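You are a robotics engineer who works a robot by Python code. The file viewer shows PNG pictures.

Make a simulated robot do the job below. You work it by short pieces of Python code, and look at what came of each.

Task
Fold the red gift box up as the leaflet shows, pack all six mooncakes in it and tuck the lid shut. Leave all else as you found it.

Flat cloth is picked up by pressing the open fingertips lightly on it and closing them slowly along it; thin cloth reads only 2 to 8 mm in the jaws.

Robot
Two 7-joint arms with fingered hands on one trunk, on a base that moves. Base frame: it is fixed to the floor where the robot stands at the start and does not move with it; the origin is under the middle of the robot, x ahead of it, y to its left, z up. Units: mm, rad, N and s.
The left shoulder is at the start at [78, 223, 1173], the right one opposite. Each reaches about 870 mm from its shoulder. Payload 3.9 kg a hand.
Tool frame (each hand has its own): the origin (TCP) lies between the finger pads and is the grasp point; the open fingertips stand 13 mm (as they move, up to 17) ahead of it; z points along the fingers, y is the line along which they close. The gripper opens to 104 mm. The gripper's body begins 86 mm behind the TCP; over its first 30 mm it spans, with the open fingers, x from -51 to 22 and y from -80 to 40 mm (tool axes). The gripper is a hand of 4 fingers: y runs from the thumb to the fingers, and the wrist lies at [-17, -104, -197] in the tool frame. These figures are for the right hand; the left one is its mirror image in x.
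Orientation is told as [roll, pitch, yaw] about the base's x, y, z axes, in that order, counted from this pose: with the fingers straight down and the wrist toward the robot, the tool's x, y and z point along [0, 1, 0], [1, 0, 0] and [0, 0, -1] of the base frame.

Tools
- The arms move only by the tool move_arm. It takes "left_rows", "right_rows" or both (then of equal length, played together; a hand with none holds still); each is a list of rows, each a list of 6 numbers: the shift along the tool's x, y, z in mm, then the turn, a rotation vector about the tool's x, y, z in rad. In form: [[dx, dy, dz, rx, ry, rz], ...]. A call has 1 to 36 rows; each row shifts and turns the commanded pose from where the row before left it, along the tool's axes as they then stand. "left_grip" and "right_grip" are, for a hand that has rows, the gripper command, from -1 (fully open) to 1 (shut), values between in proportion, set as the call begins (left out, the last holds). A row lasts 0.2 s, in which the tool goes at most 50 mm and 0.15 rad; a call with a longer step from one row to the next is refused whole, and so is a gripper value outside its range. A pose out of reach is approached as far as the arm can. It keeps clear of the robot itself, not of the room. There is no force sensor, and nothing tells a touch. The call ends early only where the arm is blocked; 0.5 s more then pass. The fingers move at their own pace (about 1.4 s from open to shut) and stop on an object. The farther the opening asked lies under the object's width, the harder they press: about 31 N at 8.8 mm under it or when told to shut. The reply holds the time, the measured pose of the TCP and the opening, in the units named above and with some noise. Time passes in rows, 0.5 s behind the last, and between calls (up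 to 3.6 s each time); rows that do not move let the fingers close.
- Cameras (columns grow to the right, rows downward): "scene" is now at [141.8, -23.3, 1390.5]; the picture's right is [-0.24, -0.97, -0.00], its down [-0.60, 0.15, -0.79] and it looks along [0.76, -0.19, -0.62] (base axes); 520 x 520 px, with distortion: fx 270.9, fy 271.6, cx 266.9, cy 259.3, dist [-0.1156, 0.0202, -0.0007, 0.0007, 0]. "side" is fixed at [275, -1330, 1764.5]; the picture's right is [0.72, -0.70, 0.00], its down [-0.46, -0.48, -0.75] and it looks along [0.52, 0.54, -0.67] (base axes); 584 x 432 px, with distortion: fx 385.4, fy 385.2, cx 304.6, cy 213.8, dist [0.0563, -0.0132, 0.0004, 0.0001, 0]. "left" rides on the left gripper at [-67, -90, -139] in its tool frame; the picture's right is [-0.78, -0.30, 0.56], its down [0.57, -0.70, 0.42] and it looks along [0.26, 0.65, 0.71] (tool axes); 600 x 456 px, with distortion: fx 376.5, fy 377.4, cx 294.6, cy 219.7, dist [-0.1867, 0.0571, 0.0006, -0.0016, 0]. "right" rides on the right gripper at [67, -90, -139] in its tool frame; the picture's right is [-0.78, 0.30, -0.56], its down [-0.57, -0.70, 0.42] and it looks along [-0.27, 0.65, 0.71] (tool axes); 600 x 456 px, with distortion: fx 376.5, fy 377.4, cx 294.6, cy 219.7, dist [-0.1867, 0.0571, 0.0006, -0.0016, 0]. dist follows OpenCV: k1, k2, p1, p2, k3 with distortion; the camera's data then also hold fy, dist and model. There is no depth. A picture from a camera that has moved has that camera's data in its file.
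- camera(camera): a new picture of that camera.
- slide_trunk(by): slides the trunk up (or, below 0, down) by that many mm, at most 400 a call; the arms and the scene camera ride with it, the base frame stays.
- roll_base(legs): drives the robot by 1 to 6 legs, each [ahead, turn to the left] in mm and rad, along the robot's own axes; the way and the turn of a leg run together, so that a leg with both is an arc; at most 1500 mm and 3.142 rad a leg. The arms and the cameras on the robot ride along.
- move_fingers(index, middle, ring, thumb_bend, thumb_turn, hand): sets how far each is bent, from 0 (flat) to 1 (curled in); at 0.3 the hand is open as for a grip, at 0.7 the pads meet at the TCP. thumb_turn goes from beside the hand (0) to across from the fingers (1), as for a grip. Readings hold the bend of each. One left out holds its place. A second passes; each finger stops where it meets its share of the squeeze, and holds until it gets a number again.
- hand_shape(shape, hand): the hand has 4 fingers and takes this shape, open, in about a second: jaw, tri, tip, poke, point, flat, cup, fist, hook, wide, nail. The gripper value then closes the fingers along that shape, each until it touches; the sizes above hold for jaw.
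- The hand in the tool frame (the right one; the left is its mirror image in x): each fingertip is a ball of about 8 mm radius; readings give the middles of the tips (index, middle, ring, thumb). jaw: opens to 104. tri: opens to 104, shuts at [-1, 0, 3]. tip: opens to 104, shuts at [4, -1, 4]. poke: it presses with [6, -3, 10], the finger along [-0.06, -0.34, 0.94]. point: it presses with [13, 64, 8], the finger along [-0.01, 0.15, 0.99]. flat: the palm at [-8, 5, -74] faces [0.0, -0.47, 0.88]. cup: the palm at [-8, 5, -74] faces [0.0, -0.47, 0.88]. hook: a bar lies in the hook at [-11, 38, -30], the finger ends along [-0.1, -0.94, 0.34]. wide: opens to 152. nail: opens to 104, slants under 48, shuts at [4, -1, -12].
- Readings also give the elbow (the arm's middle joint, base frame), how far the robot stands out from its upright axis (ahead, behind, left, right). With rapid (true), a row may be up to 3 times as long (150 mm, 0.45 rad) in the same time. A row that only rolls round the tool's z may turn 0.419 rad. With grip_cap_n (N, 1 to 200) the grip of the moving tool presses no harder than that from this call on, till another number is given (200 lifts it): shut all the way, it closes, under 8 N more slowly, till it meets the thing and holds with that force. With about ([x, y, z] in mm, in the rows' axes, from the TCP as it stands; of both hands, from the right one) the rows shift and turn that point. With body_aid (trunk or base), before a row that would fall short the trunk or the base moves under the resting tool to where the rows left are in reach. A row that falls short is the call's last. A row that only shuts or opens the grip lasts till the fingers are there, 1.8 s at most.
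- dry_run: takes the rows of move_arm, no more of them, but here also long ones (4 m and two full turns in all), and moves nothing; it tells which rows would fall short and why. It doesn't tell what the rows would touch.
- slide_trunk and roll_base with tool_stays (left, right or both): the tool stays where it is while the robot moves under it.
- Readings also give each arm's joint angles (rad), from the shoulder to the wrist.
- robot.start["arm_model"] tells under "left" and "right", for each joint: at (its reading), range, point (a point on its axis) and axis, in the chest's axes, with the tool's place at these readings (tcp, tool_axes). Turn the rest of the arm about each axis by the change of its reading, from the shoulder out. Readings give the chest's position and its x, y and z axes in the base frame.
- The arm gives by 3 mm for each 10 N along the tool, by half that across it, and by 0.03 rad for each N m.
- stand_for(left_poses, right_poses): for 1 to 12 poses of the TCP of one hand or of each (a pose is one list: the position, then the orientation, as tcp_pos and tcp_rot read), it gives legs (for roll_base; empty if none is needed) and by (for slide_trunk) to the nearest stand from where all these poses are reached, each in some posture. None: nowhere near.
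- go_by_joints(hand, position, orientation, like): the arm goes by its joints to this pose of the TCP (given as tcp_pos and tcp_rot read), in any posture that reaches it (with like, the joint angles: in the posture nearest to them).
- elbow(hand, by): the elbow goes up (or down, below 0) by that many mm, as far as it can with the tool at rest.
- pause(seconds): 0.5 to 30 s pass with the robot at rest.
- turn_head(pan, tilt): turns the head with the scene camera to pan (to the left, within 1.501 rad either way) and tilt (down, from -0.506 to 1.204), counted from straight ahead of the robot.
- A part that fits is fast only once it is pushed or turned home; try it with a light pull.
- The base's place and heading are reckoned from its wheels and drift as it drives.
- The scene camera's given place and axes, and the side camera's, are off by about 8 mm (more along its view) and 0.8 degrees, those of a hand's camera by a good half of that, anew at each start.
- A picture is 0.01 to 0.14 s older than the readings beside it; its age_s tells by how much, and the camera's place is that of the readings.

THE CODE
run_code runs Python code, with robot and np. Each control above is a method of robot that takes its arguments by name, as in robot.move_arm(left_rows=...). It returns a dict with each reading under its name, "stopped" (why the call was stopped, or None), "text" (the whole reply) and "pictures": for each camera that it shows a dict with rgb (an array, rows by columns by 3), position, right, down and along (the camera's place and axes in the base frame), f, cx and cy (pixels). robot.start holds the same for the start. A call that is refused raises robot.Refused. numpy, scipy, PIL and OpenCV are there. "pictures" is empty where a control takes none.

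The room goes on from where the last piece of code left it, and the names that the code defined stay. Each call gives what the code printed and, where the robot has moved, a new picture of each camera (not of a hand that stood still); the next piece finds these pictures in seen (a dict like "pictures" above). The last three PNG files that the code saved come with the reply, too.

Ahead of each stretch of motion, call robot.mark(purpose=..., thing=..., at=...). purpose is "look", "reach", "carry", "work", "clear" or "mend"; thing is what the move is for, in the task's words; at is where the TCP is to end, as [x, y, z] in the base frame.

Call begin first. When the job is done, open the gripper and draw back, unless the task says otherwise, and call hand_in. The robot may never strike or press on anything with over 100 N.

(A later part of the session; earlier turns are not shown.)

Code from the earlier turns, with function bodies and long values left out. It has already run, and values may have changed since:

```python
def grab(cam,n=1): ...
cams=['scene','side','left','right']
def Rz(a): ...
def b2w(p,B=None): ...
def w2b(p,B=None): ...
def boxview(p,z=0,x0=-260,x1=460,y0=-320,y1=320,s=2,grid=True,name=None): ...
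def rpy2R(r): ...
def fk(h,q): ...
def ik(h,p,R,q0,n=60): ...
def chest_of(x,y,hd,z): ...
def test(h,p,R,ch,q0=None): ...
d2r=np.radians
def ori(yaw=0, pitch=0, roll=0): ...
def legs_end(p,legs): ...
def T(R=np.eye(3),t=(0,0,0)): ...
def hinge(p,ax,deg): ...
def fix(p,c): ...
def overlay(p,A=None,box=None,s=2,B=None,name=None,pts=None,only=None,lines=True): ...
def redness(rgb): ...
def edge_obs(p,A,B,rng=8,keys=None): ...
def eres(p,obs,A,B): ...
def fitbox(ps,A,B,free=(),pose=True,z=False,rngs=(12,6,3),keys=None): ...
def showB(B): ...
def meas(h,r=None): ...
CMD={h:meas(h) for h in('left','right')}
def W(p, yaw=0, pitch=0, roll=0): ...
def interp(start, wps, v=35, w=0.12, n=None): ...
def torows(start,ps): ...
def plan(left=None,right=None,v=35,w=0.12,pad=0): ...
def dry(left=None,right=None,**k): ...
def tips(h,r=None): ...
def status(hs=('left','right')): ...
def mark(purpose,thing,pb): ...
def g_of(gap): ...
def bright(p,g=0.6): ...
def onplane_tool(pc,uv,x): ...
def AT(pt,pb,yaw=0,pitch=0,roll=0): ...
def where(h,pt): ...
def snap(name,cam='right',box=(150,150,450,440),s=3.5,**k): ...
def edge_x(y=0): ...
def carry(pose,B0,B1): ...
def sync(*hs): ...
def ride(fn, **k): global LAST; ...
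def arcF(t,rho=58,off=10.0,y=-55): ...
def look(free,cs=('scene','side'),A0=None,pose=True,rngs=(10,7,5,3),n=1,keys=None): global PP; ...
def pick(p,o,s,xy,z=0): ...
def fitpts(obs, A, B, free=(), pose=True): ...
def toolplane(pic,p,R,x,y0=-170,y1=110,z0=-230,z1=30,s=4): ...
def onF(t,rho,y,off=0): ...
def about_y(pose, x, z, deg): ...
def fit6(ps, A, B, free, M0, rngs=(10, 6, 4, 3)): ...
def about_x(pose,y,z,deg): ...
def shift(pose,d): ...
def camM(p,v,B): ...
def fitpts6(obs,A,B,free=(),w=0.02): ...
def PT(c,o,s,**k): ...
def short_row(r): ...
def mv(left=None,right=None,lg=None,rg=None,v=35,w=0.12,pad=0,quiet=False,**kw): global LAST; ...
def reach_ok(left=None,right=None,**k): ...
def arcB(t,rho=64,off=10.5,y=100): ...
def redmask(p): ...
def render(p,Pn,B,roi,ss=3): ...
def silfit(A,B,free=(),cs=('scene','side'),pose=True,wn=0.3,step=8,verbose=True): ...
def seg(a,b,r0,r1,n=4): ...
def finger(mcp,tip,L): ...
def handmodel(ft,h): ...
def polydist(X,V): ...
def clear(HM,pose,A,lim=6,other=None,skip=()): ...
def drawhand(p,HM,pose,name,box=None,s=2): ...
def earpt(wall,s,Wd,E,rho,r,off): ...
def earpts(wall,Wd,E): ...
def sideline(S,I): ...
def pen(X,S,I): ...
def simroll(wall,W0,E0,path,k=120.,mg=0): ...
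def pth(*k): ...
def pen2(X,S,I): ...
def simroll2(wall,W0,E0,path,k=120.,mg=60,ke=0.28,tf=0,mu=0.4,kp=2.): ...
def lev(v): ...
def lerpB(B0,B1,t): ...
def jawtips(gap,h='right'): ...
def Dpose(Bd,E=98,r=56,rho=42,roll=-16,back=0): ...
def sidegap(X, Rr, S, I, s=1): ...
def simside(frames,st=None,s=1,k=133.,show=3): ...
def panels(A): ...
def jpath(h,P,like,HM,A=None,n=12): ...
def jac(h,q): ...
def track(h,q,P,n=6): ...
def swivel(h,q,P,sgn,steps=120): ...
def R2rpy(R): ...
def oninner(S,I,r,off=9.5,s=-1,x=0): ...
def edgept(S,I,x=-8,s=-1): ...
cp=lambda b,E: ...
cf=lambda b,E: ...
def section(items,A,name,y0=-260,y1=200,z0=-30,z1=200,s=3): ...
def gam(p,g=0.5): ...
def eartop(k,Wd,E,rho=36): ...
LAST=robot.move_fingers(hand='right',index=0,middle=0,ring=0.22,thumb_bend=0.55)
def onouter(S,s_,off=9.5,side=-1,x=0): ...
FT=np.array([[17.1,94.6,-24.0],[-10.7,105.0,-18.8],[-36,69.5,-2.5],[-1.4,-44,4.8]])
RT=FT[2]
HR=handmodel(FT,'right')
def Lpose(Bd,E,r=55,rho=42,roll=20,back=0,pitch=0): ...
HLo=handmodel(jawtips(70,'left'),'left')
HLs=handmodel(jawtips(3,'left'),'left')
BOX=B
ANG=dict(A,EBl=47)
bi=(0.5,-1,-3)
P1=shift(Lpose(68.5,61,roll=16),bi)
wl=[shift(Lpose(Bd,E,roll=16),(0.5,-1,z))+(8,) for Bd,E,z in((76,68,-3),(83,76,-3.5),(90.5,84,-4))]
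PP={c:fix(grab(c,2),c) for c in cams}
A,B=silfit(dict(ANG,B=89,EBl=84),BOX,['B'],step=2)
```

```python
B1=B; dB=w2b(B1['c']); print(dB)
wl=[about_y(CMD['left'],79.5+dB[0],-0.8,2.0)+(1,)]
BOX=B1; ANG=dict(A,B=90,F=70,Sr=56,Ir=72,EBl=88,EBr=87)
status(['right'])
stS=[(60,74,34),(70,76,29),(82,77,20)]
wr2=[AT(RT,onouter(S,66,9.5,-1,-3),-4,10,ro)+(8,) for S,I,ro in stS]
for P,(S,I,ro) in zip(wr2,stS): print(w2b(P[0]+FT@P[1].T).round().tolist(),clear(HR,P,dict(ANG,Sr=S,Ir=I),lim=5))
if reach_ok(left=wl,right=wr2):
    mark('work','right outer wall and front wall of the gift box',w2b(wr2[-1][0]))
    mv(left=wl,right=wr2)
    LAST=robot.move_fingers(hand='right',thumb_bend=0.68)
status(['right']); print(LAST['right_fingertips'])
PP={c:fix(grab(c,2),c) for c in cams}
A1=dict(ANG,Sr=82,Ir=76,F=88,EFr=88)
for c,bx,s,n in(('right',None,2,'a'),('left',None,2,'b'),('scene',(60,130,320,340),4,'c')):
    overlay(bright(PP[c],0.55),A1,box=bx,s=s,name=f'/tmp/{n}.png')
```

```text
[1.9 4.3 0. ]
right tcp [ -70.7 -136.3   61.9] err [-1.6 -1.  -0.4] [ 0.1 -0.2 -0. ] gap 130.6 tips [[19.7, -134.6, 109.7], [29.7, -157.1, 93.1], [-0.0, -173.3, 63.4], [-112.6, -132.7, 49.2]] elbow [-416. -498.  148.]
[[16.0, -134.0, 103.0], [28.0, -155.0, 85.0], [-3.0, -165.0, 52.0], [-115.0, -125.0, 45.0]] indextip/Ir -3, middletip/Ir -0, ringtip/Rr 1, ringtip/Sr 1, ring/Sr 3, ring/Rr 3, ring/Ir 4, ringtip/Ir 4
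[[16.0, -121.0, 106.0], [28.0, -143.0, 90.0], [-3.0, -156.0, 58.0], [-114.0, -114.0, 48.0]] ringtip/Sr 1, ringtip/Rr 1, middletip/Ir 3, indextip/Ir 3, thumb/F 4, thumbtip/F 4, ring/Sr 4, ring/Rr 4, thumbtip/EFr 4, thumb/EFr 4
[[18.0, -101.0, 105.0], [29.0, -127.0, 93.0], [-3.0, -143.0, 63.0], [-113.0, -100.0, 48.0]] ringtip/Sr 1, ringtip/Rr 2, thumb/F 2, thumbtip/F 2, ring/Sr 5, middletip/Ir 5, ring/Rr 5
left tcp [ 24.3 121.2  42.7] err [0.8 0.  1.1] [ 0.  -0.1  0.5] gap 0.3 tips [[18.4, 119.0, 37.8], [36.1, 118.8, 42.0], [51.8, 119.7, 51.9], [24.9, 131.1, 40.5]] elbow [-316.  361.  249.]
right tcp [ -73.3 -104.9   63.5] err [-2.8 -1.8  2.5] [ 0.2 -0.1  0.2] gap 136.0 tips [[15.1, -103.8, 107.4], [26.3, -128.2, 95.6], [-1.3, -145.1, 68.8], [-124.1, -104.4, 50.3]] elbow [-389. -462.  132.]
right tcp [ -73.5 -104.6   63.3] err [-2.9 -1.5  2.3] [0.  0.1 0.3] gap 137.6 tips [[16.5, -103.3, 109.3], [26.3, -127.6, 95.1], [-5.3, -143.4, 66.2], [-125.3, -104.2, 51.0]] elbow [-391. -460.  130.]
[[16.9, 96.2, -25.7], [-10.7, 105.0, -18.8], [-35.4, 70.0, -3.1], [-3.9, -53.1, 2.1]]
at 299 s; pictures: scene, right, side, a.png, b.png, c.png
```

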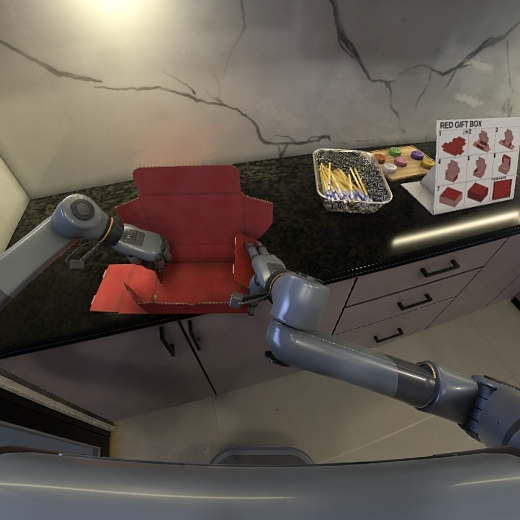

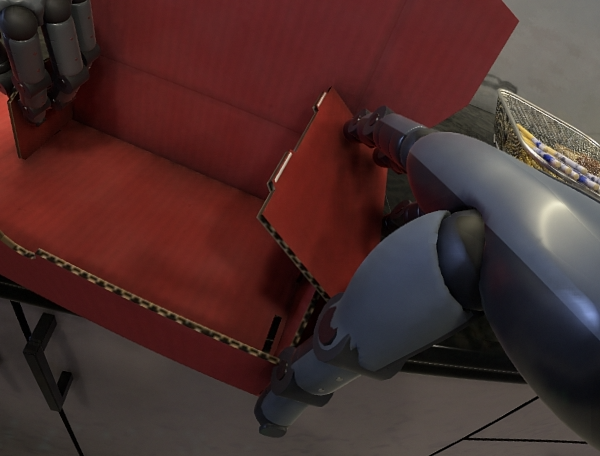

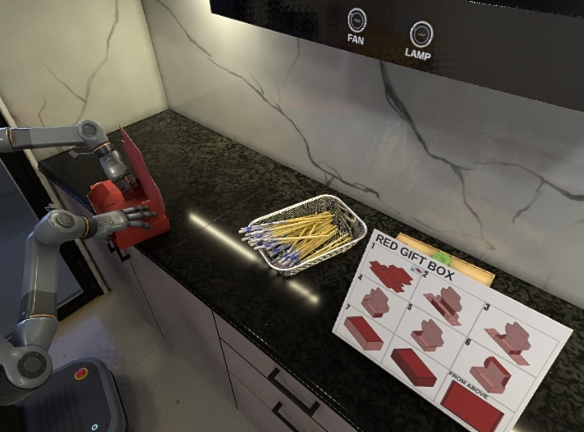

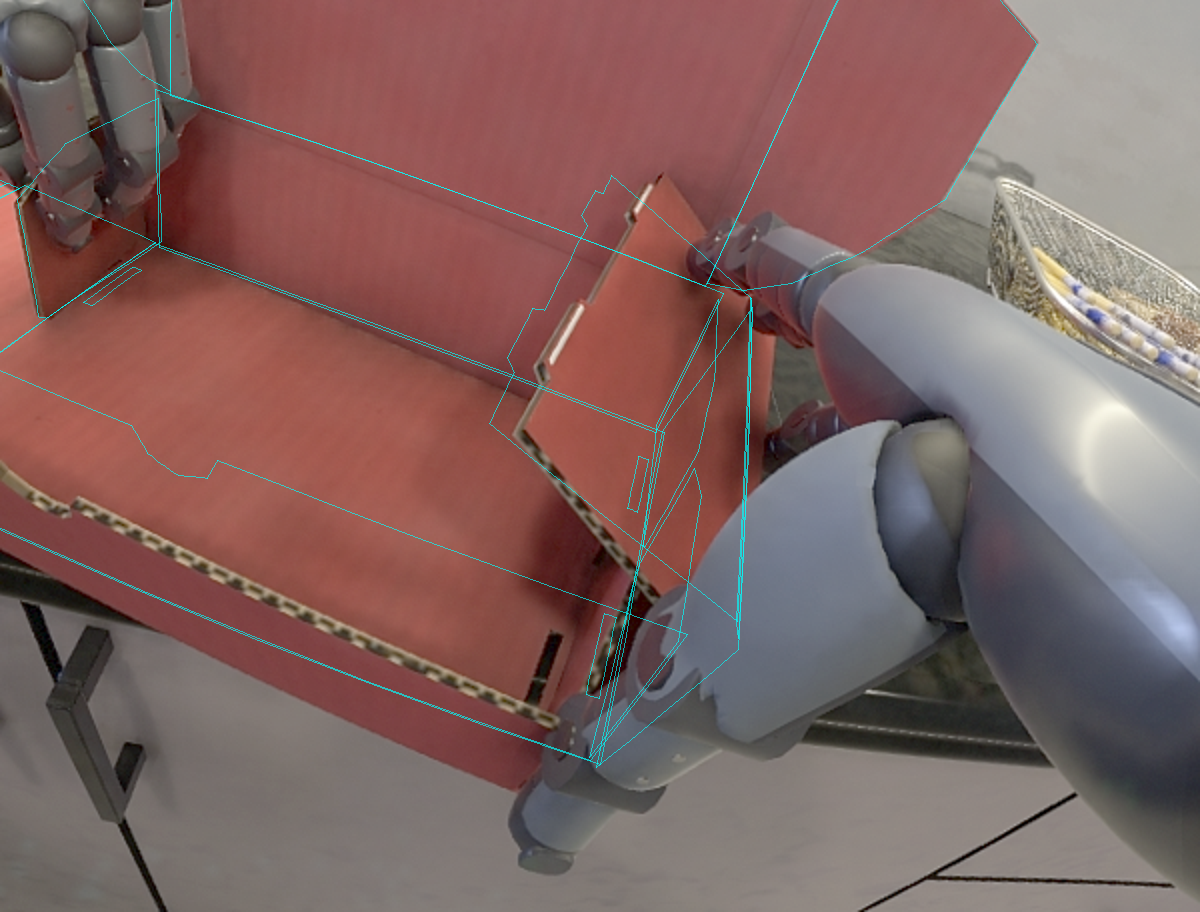

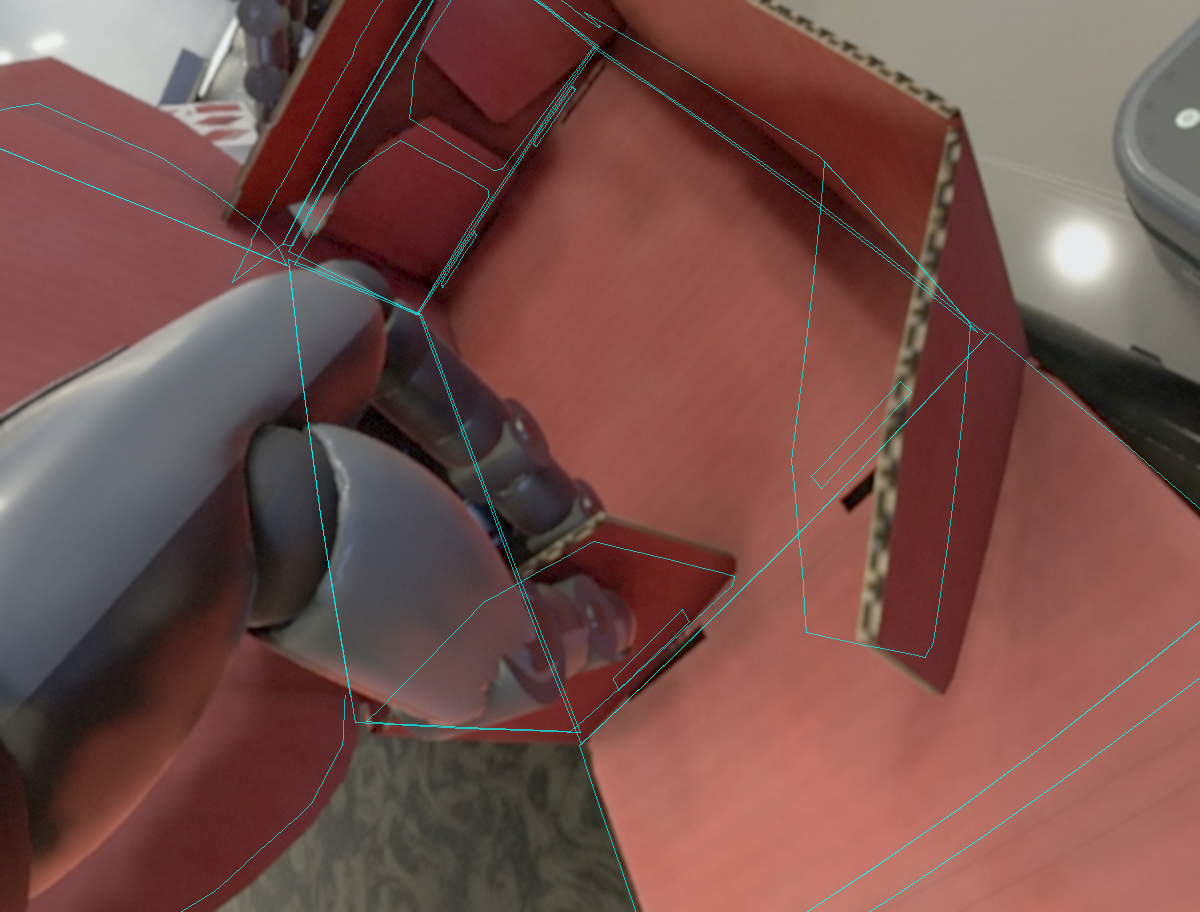

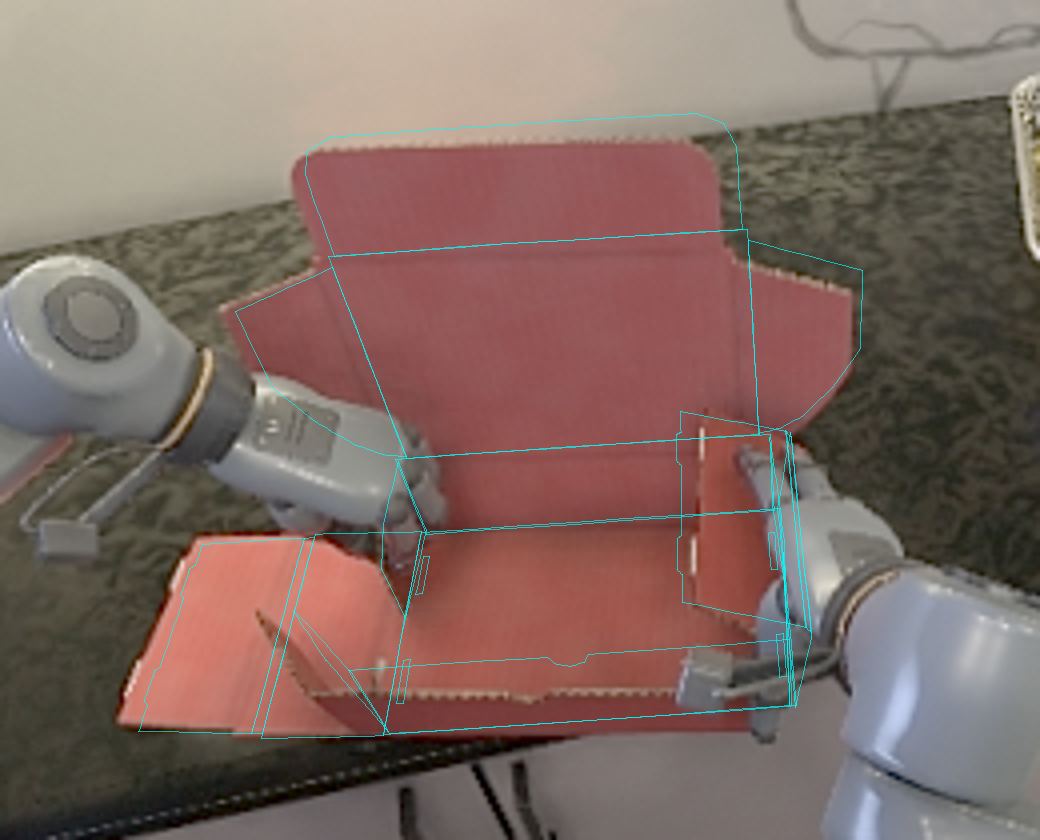

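```python
PP={c:fix(grab(c,2),c) for c in cams}
piv=b2w((79.5,121,0)); dth=d2r(-5.5)
B0=dict(c=piv+Rz(dth)@(BOX['c']-piv),th=BOX['th']+dth)
A,B=silfit(dict(ANG,Sr=70,Ir=76,F=76,EBl=83),B0,['B','Sr','Ir','F'],step=2)
for c,bx,s,n in(('right',None,2,'a'),('left',None,2,'b'),('side',(70,110,210,270),6,'c')):
    overlay(bright(PP[c],0.55),A,box=bx,s=s,B=B,name=f'/tmp/{n}.png')
```

```text
{'F': 80.0, 'B': 91.9, 'L': 0.0, 'EBl': 83.0, 'EBr': 87.0, 'EFl': 48.0, 'EFr': 79.0, 'TR': 0.0, 'Sl': 4.0, 'Il': 0.0, 'Sr': 85.5, 'Ir': 42.9} ([551.7, -211.5, 862.0], -7.84) cost 1247
at 299 s; pictures: a.png, b.png, c.png
```

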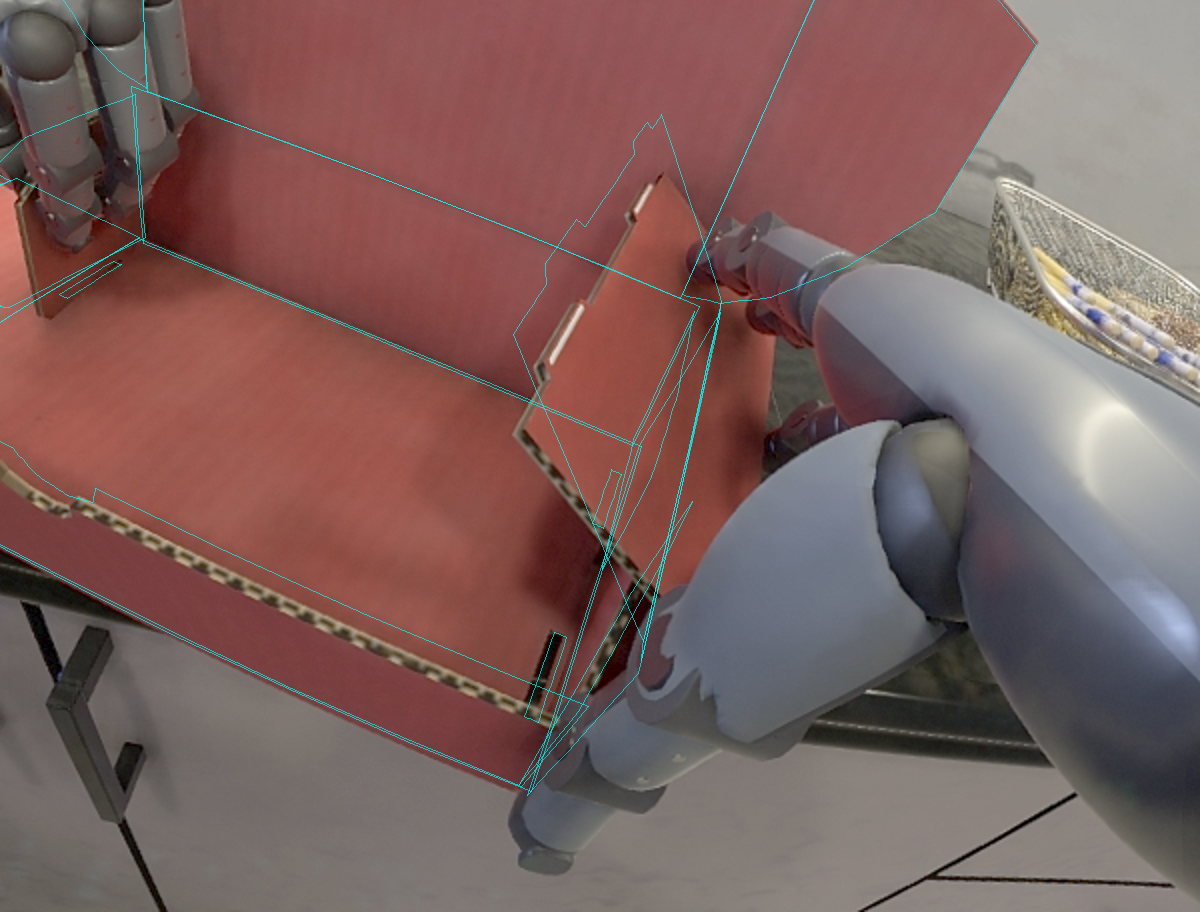

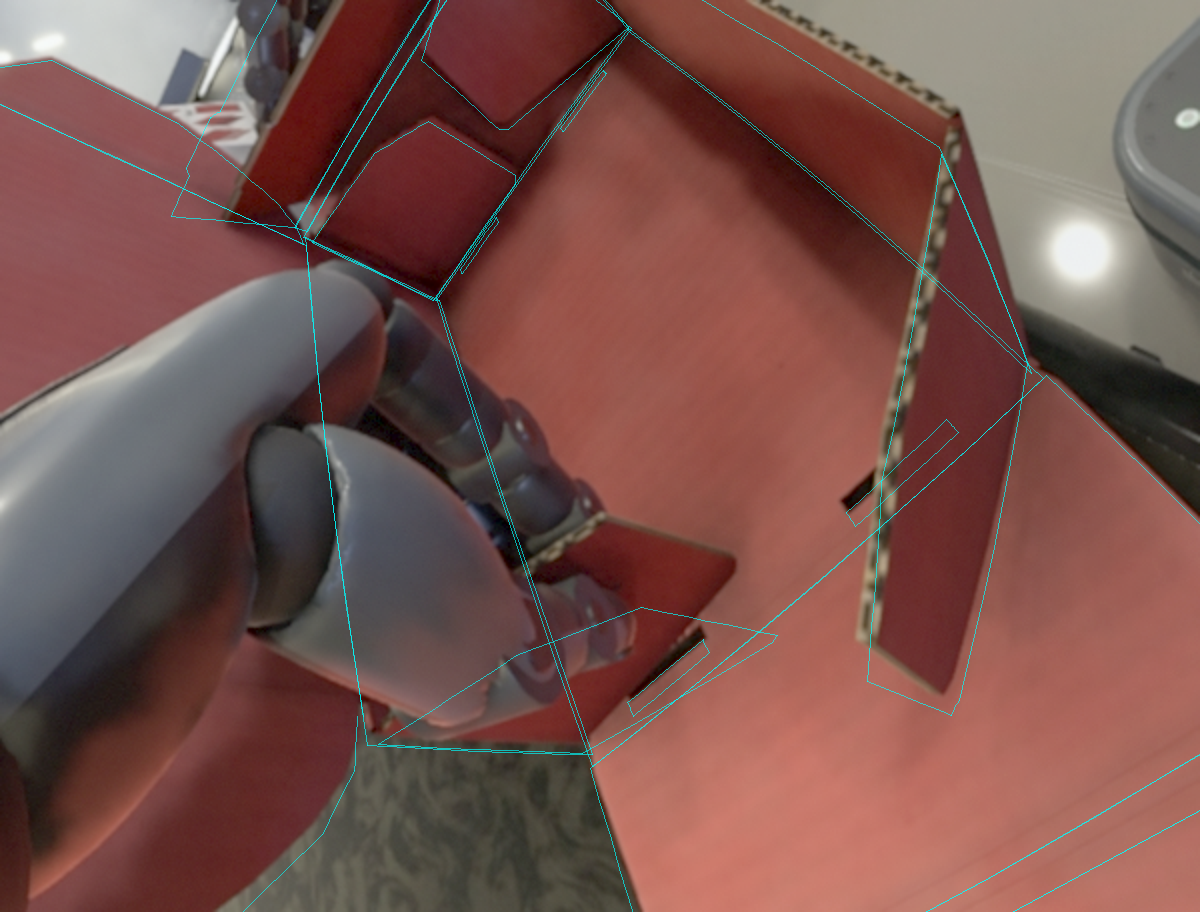

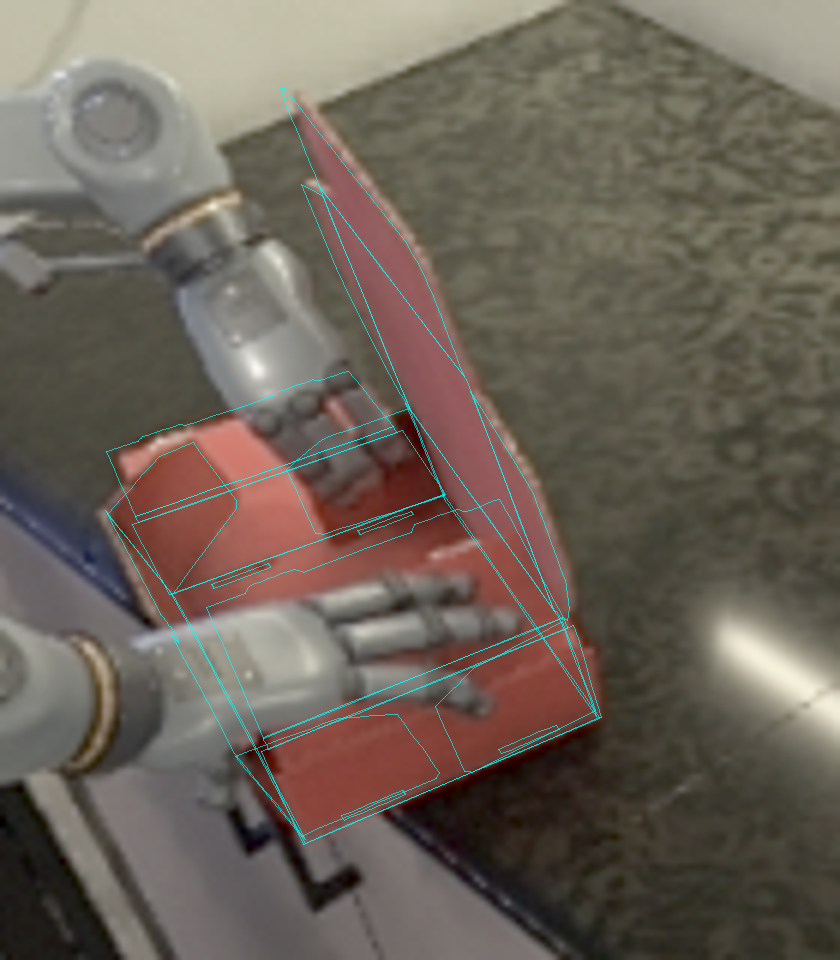

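```python
BOX=B; ANG=dict(A,Sr=68,Ir=72,F=76,EBl=97)
wl=[about_y(CMD['left'],79.5,-0.8,4.0)+(1.5,)]
mv(left=wl); status(['right']); print(LAST['right_fingertips'],LAST['right_bend'])
PP={c:fix(grab(c,2),c) for c in cams}
A,B=silfit(ANG,BOX,['B'],step=2)
for c,bx,s,n in(('right',None,2,'a'),('left',None,2,'b'),('side',(70,110,210,270),6,'c')):
    overlay(bright(PP[c],0.55),A,box=bx,s=s,B=B,name=f'/tmp/{n}.png')
```

```text
left tcp [ 28.7 109.5  46.7] err [ 0.6 -0.4  1.4] [ 0.3 -0.1  0.2] gap 0.3 tips [[22.6, 107.0, 42.2], [39.4, 106.7, 45.0], [56.8, 109.4, 51.9], [28.6, 119.4, 44.6]] elbow [-315.  323.  249.]
right tcp [ -58.1 -120.    64. ] err [-1.8 -0.7  3. ] [0.  0.1 0.3] gap 136.5 tips [[30.9, -112.9, 108.7], [42.8, -137.3, 95.8], [14.0, -156.7, 68.6], [-109.9, -122.5, 51.7]] elbow [-356. -494.  130.]
[[17.2, 95.3, -24.4], [-10.7, 105.0, -18.8], [-36.6, 72.1, -5.0], [-3.9, -53.1, 2.1]] [0.0, 0.0, 0.21, 0.32, 1.0]
{'F': 76.0, 'B': 87.4, 'L': 0.0, 'EBl': 97.0, 'EBr': 87.0, 'EFl': 48.0, 'EFr': 79.0, 'TR': 0.0, 'Sl': 4.0, 'Il': 0.0, 'Sr': 68.0, 'Ir': 72.0} ([552.3, -210.3, 862.0], -8.55) cost 1391
at 301 s; pictures: scene, left, side, a.png, b.png, c.png
```

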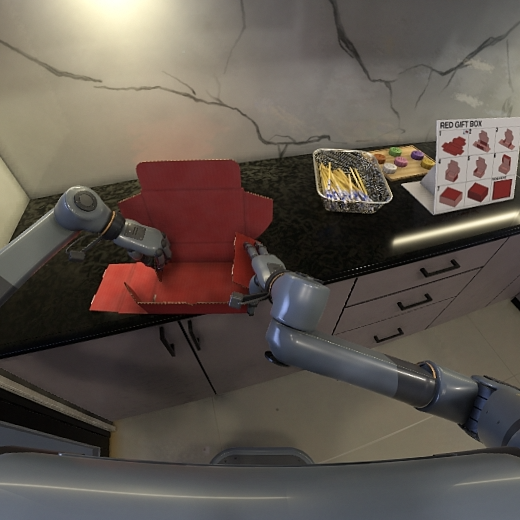

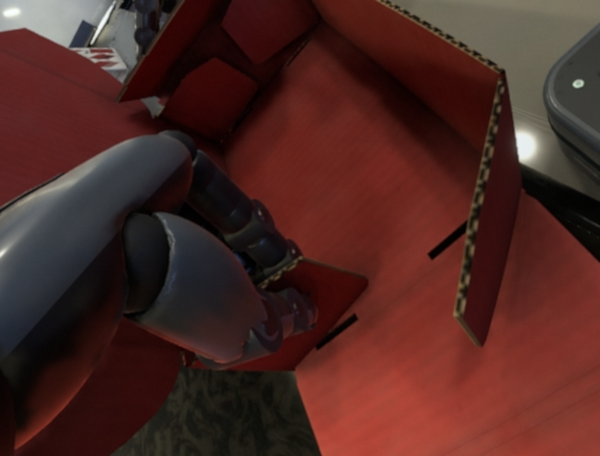

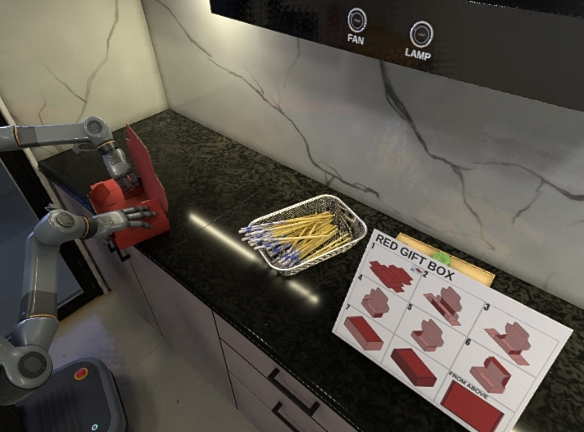

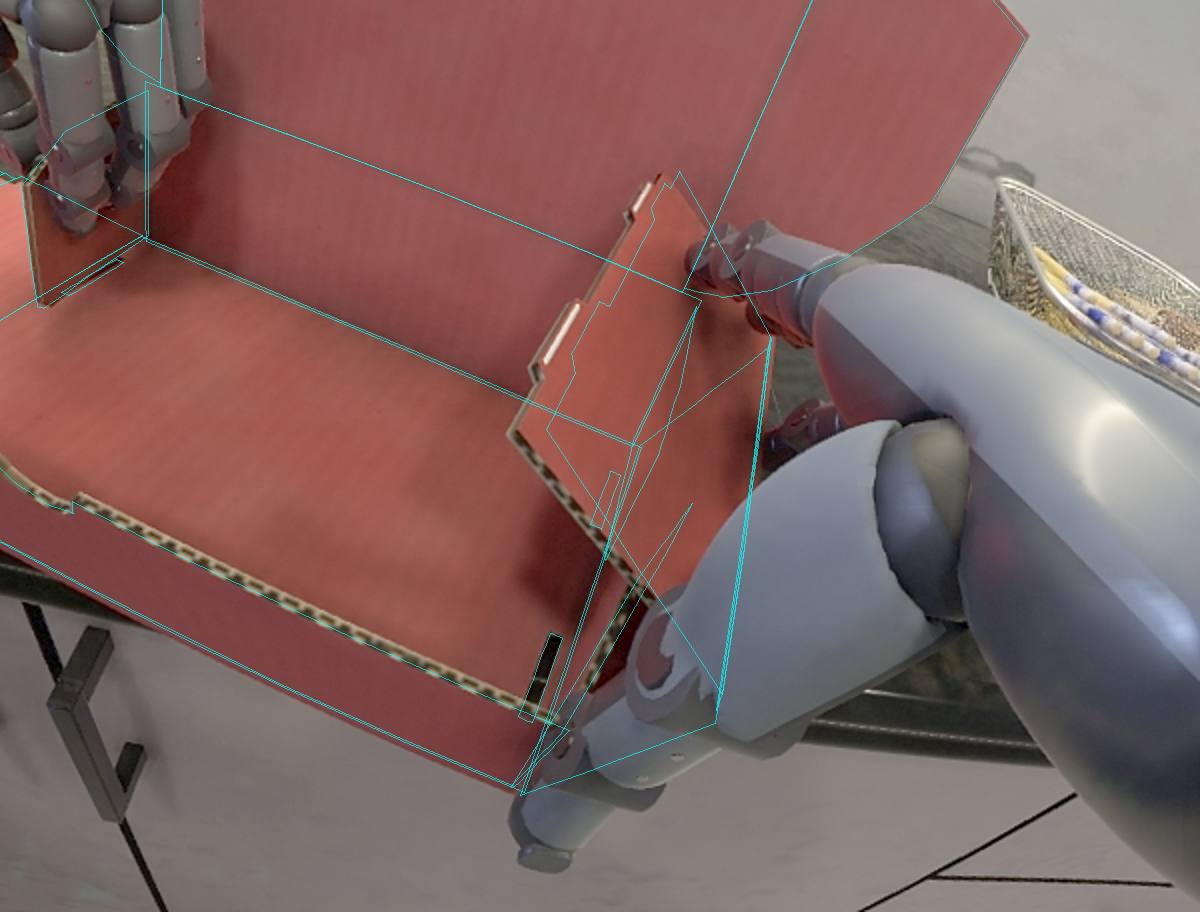

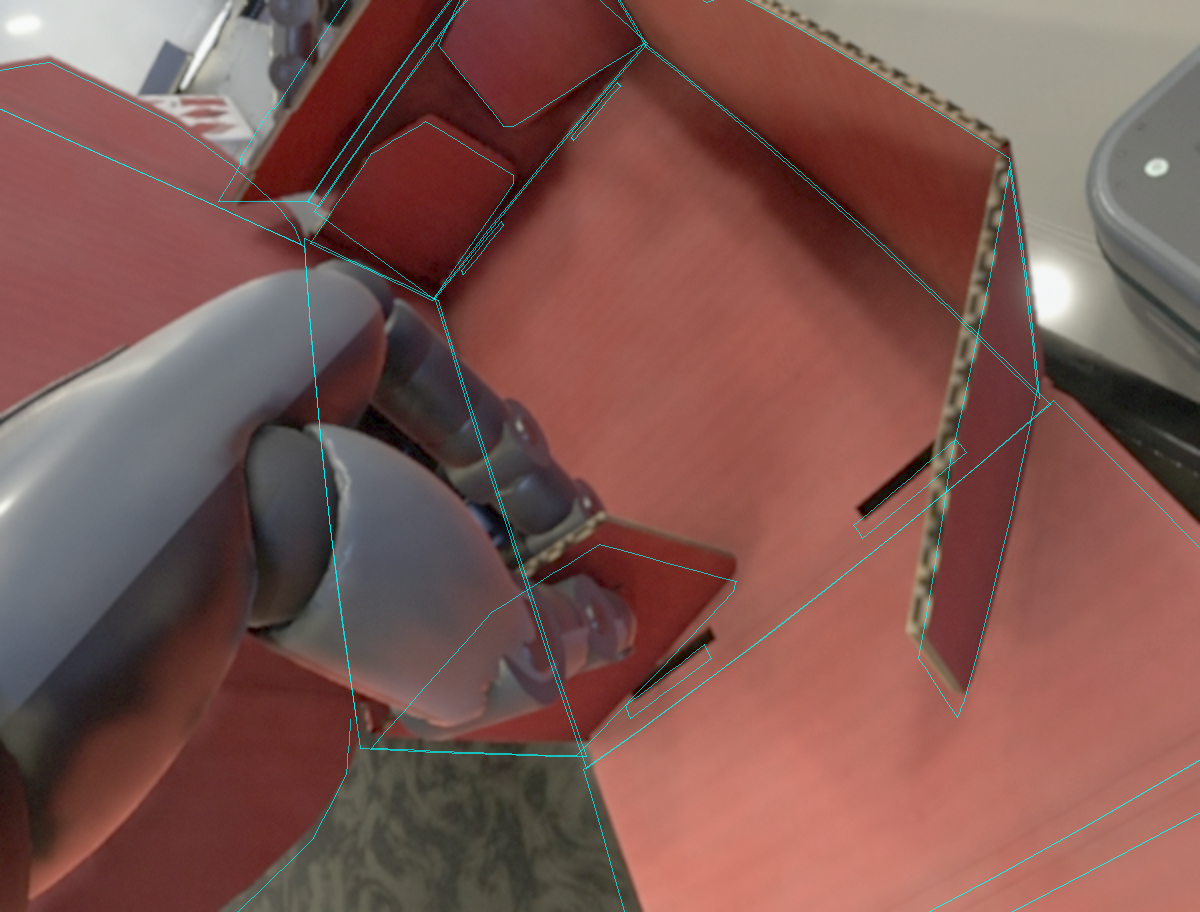

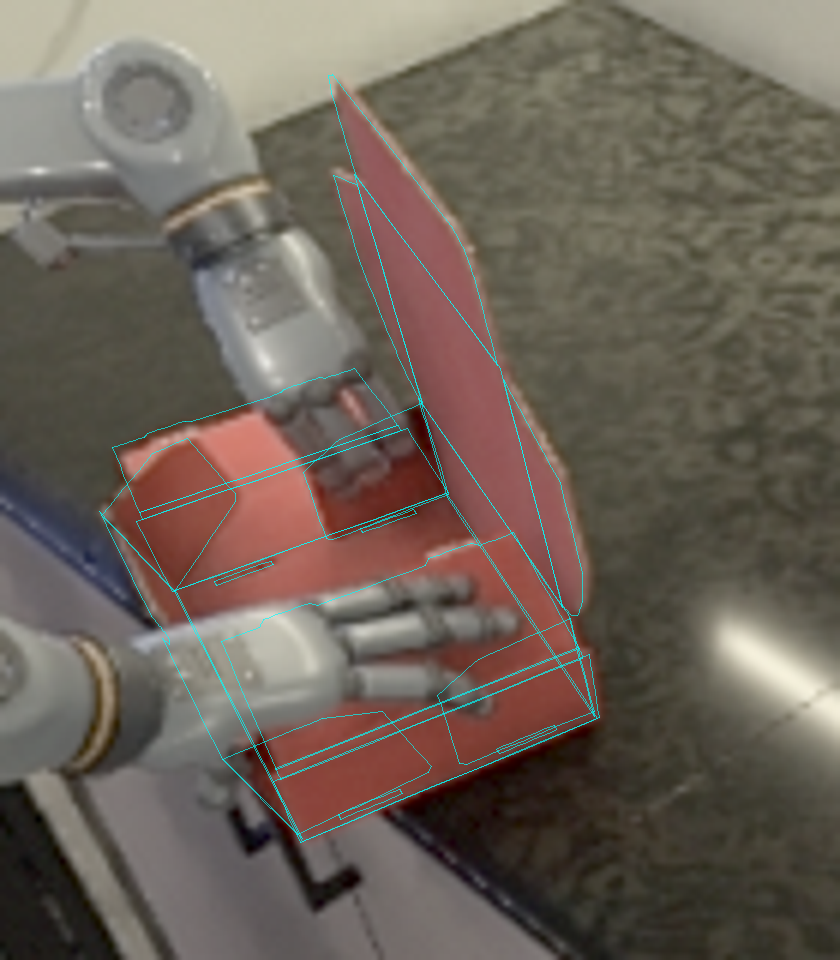

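```python
BOX=B; ANG=dict(A,Sr=70,Ir=78)
FT=np.array(LAST['right_fingertips']); RT=FT[2]; HR=handmodel(FT,'right'); status(['right'])
stS=[(78,17,17,2),(85,20,13,1),(91,23,10,0)]
wr2=[AT(RT,onouter(S,66,7.5,-1,x),yw,10,ro)+(5,) for S,x,ro,yw in stS]
for P,(S,x,ro,yw) in zip(wr2,stS): print(w2b(P[0]+FT@P[1].T).round().tolist(),clear(HR,P,dict(ANG,Sr=S,Ir=76),lim=5))
if reach_ok(right=wr2):
    mv(right=wr2)
status(['left']); print(LAST['right_fingertips'])
PP={c:fix(grab(c,2),c) for c in cams}
A,B=silfit(dict(ANG,Sr=86,Ir=76,F=80),BOX,['B'],step=2)
for c,bx,s,n in(('right',None,2,'a'),('left',None,2,'b'),('side',(70,110,210,270),6,'c')):
    overlay(bright(PP[c],0.55),A,box=bx,s=s,B=B,name=f'/tmp/{n}.png')
```

```text
right tcp [ -57. -122.   64.] err [-1.8 -0.7  3. ] [0.  0.1 0.3] gap 136.5 tips [[31.9, -113.8, 108.7], [44.1, -138.1, 95.8], [15.5, -157.8, 68.6], [-108.8, -125.2, 51.7]] elbow [-351. -500.  130.]
[[32.0, -99.0, 100.0], [45.0, -123.0, 88.0], [17.0, -145.0, 62.0], [-108.0, -116.0, 43.0]] indextip/Ir -4, middletip/Ir -4, ringtip/Rr -1, ringtip/Sr -1, ring/Sr 2, ring/Rr 2, thumb/F 2, ring/Ir 3, ringtip/Ir 3, thumb/EFr 4, thumbtip/EFr 4, thumbtip/F 4
[[37.0, -89.0, 99.0], [49.0, -115.0, 89.0], [20.0, -137.0, 64.0], [-104.0, -106.0, 43.0]] middletip/Ir -2, thumb/F -1, ringtip/Sr -1, ringtip/Rr -1, indextip/Ir -1, thumbtip/F 0, ring/Sr 3, ring/Rr 3, thumb/EFr 3, thumbtip/EFr 3, ringtip/Ir 3, ring/Ir 4, ringtip/EBr 5
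[[41.0, -81.0, 97.0], [52.0, -107.0, 89.0], [23.0, -130.0, 65.0], [-100.0, -97.0, 42.0]] thumb/F -5, thumbtip/F -3, ringtip/EBr -2, ringtip/Sr -1, ringtip/Rr -1, middletip/Ir 0, indextip/Ir 2, ring/Sr 3, ring/Rr 3, ringtip/Ir 4, ring/Ir 4
right tcp [-50.1 -94.2  56.3] err [-1.8 -0.7  2.1] [-0.1  0.2 -0.1] gap 137.4 tips [[39.6, -81.0, 100.1], [50.7, -108.4, 92.5], [16.6, -129.1, 62.8], [-102.2, -95.3, 43.6]] elbow [-312. -456.  128.]
left tcp [ 26.7 108.2  46.7] err [ 0.4 -0.8  1.4] [ 0.2 -0.   0. ] gap 0.3 tips [[20.6, 105.7, 42.2], [37.4, 105.5, 45.0], [54.7, 108.4, 51.9], [26.5, 118.1, 44.5]] elbow [-318.  316.  254.]
[[17.8, 95.8, -25.1], [-10.8, 105.5, -20.6], [-35.2, 66.8, -1.1], [-1.8, -53.5, 3.3]]
{'F': 80.0, 'B': 87.0, 'L': 0.0, 'EBl': 97.0, 'EBr': 87.0, 'EFl': 48.0, 'EFr': 79.0, 'TR': 0.0, 'Sl': 4.0, 'Il': 0.0, 'Sr': 86.0, 'Ir': 76.0} ([549.3, -209.8, 862.0], -9.58) cost 1610
at 303 s; pictures: scene, right, side, a.png, b.png, c.png
```

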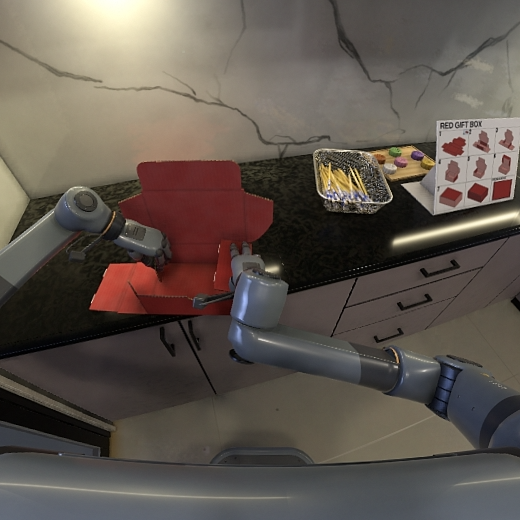

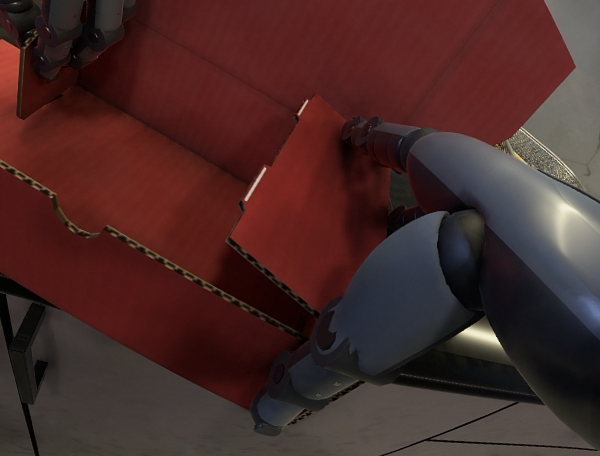

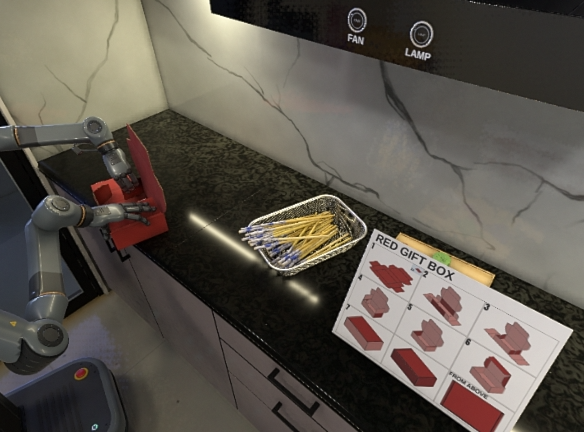

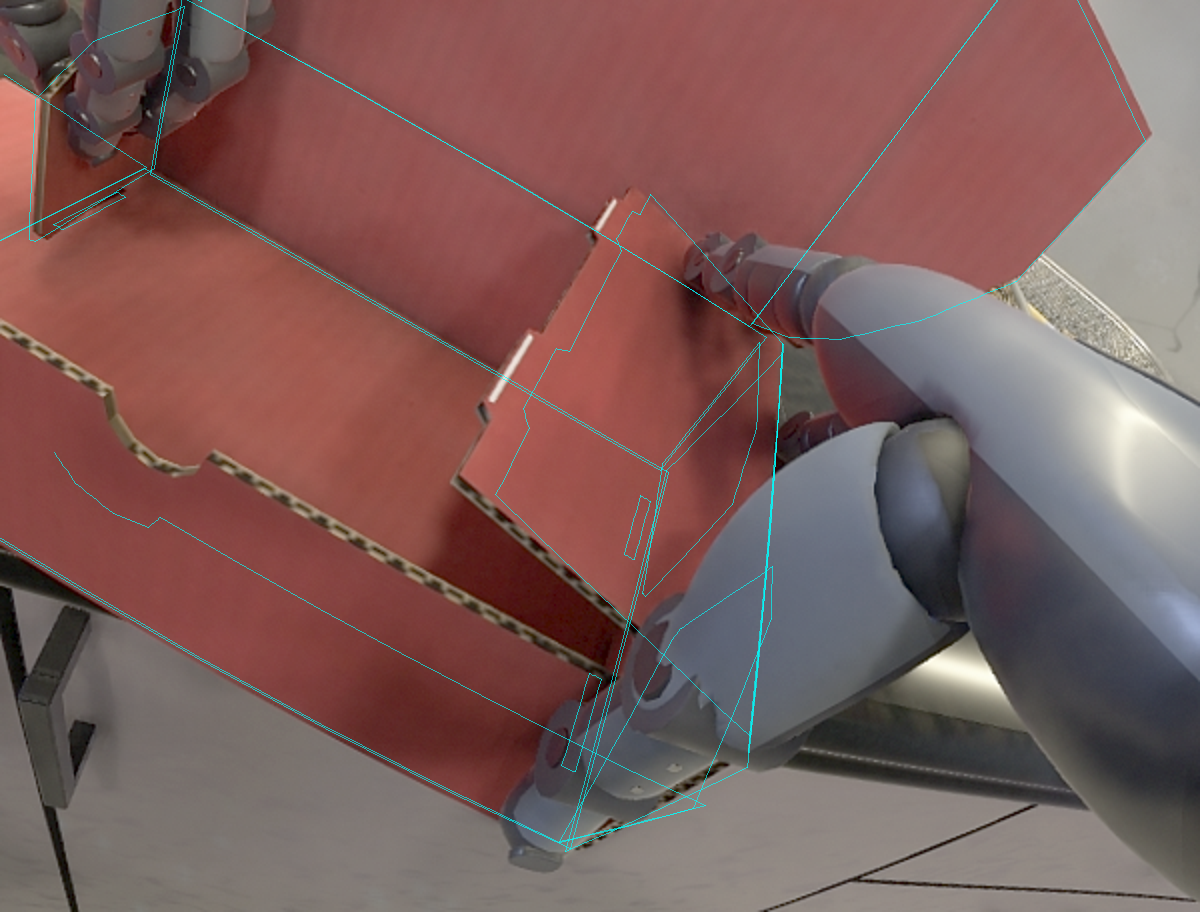

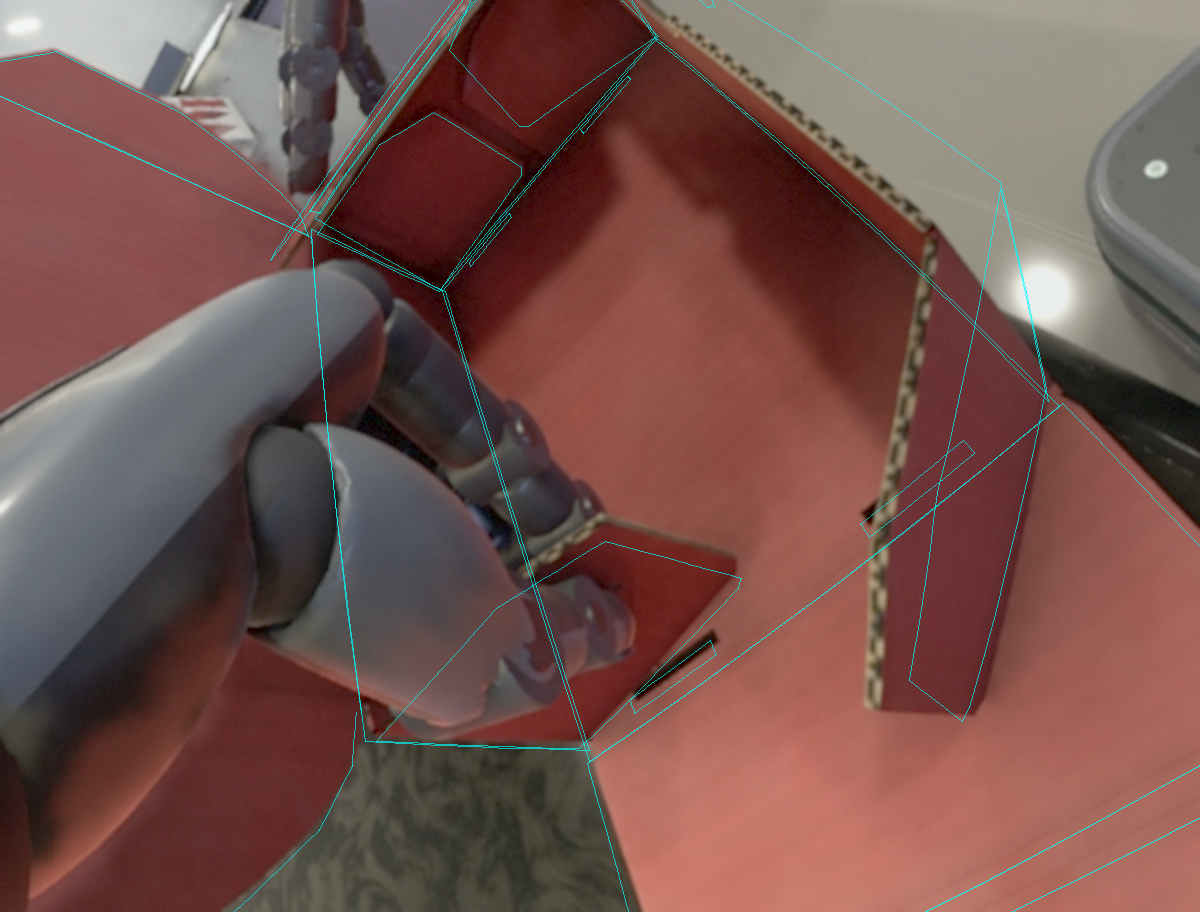

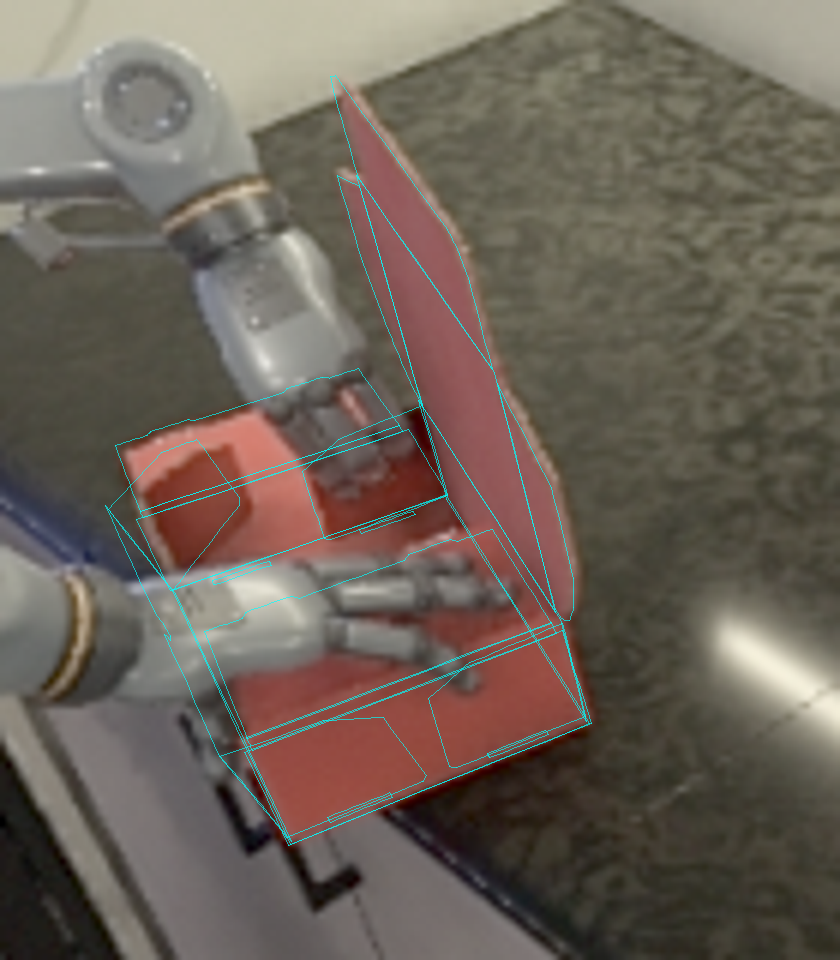

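```python
BOX=B; ANG=dict(A,F=90,Sr=88,Ir=82,EFr=89,EBr=89)
mark('work','right inner wall of the gift box',w2b(CMD['right'][0]))
LAST=robot.move_fingers(hand='right',index=0.4)
status(['right']); print(LAST['right_fingertips'],LAST['right_bend'])
PP={c:fix(grab(c,2),c) for c in cams}
A1=dict(ANG,Ir=120)
for c,bx,s,n in(('right',None,2,'a'),('left',(60,0,400,200),3.5,'b'),('side',(70,110,210,270),6,'c')):
    overlay(bright(PP[c],0.55),A1,box=bx,s=s,name=f'/tmp/{n}.png')
```

```text
right tcp [-44.7 -94.3  58.5] err [-1.2 -0.   4.3] [ 0.1 -0.3 -0. ] gap 87.8 tips [[5.5, -81.4, 64.0], [56.0, -106.8, 95.5], [29.7, -128.8, 71.7], [-94.2, -97.1, 46.2]] elbow [-300. -461.  131.]
[[11.2, 50.6, 5.7], [-10.8, 105.5, -20.6], [-35.2, 75.0, -6.1], [-2.5, -50.9, 2.8]] [0.34, 0.0, 0.19, 0.05, 1.0]
at 305 s; pictures: scene, right, side, a.png, b.png, c.png
```

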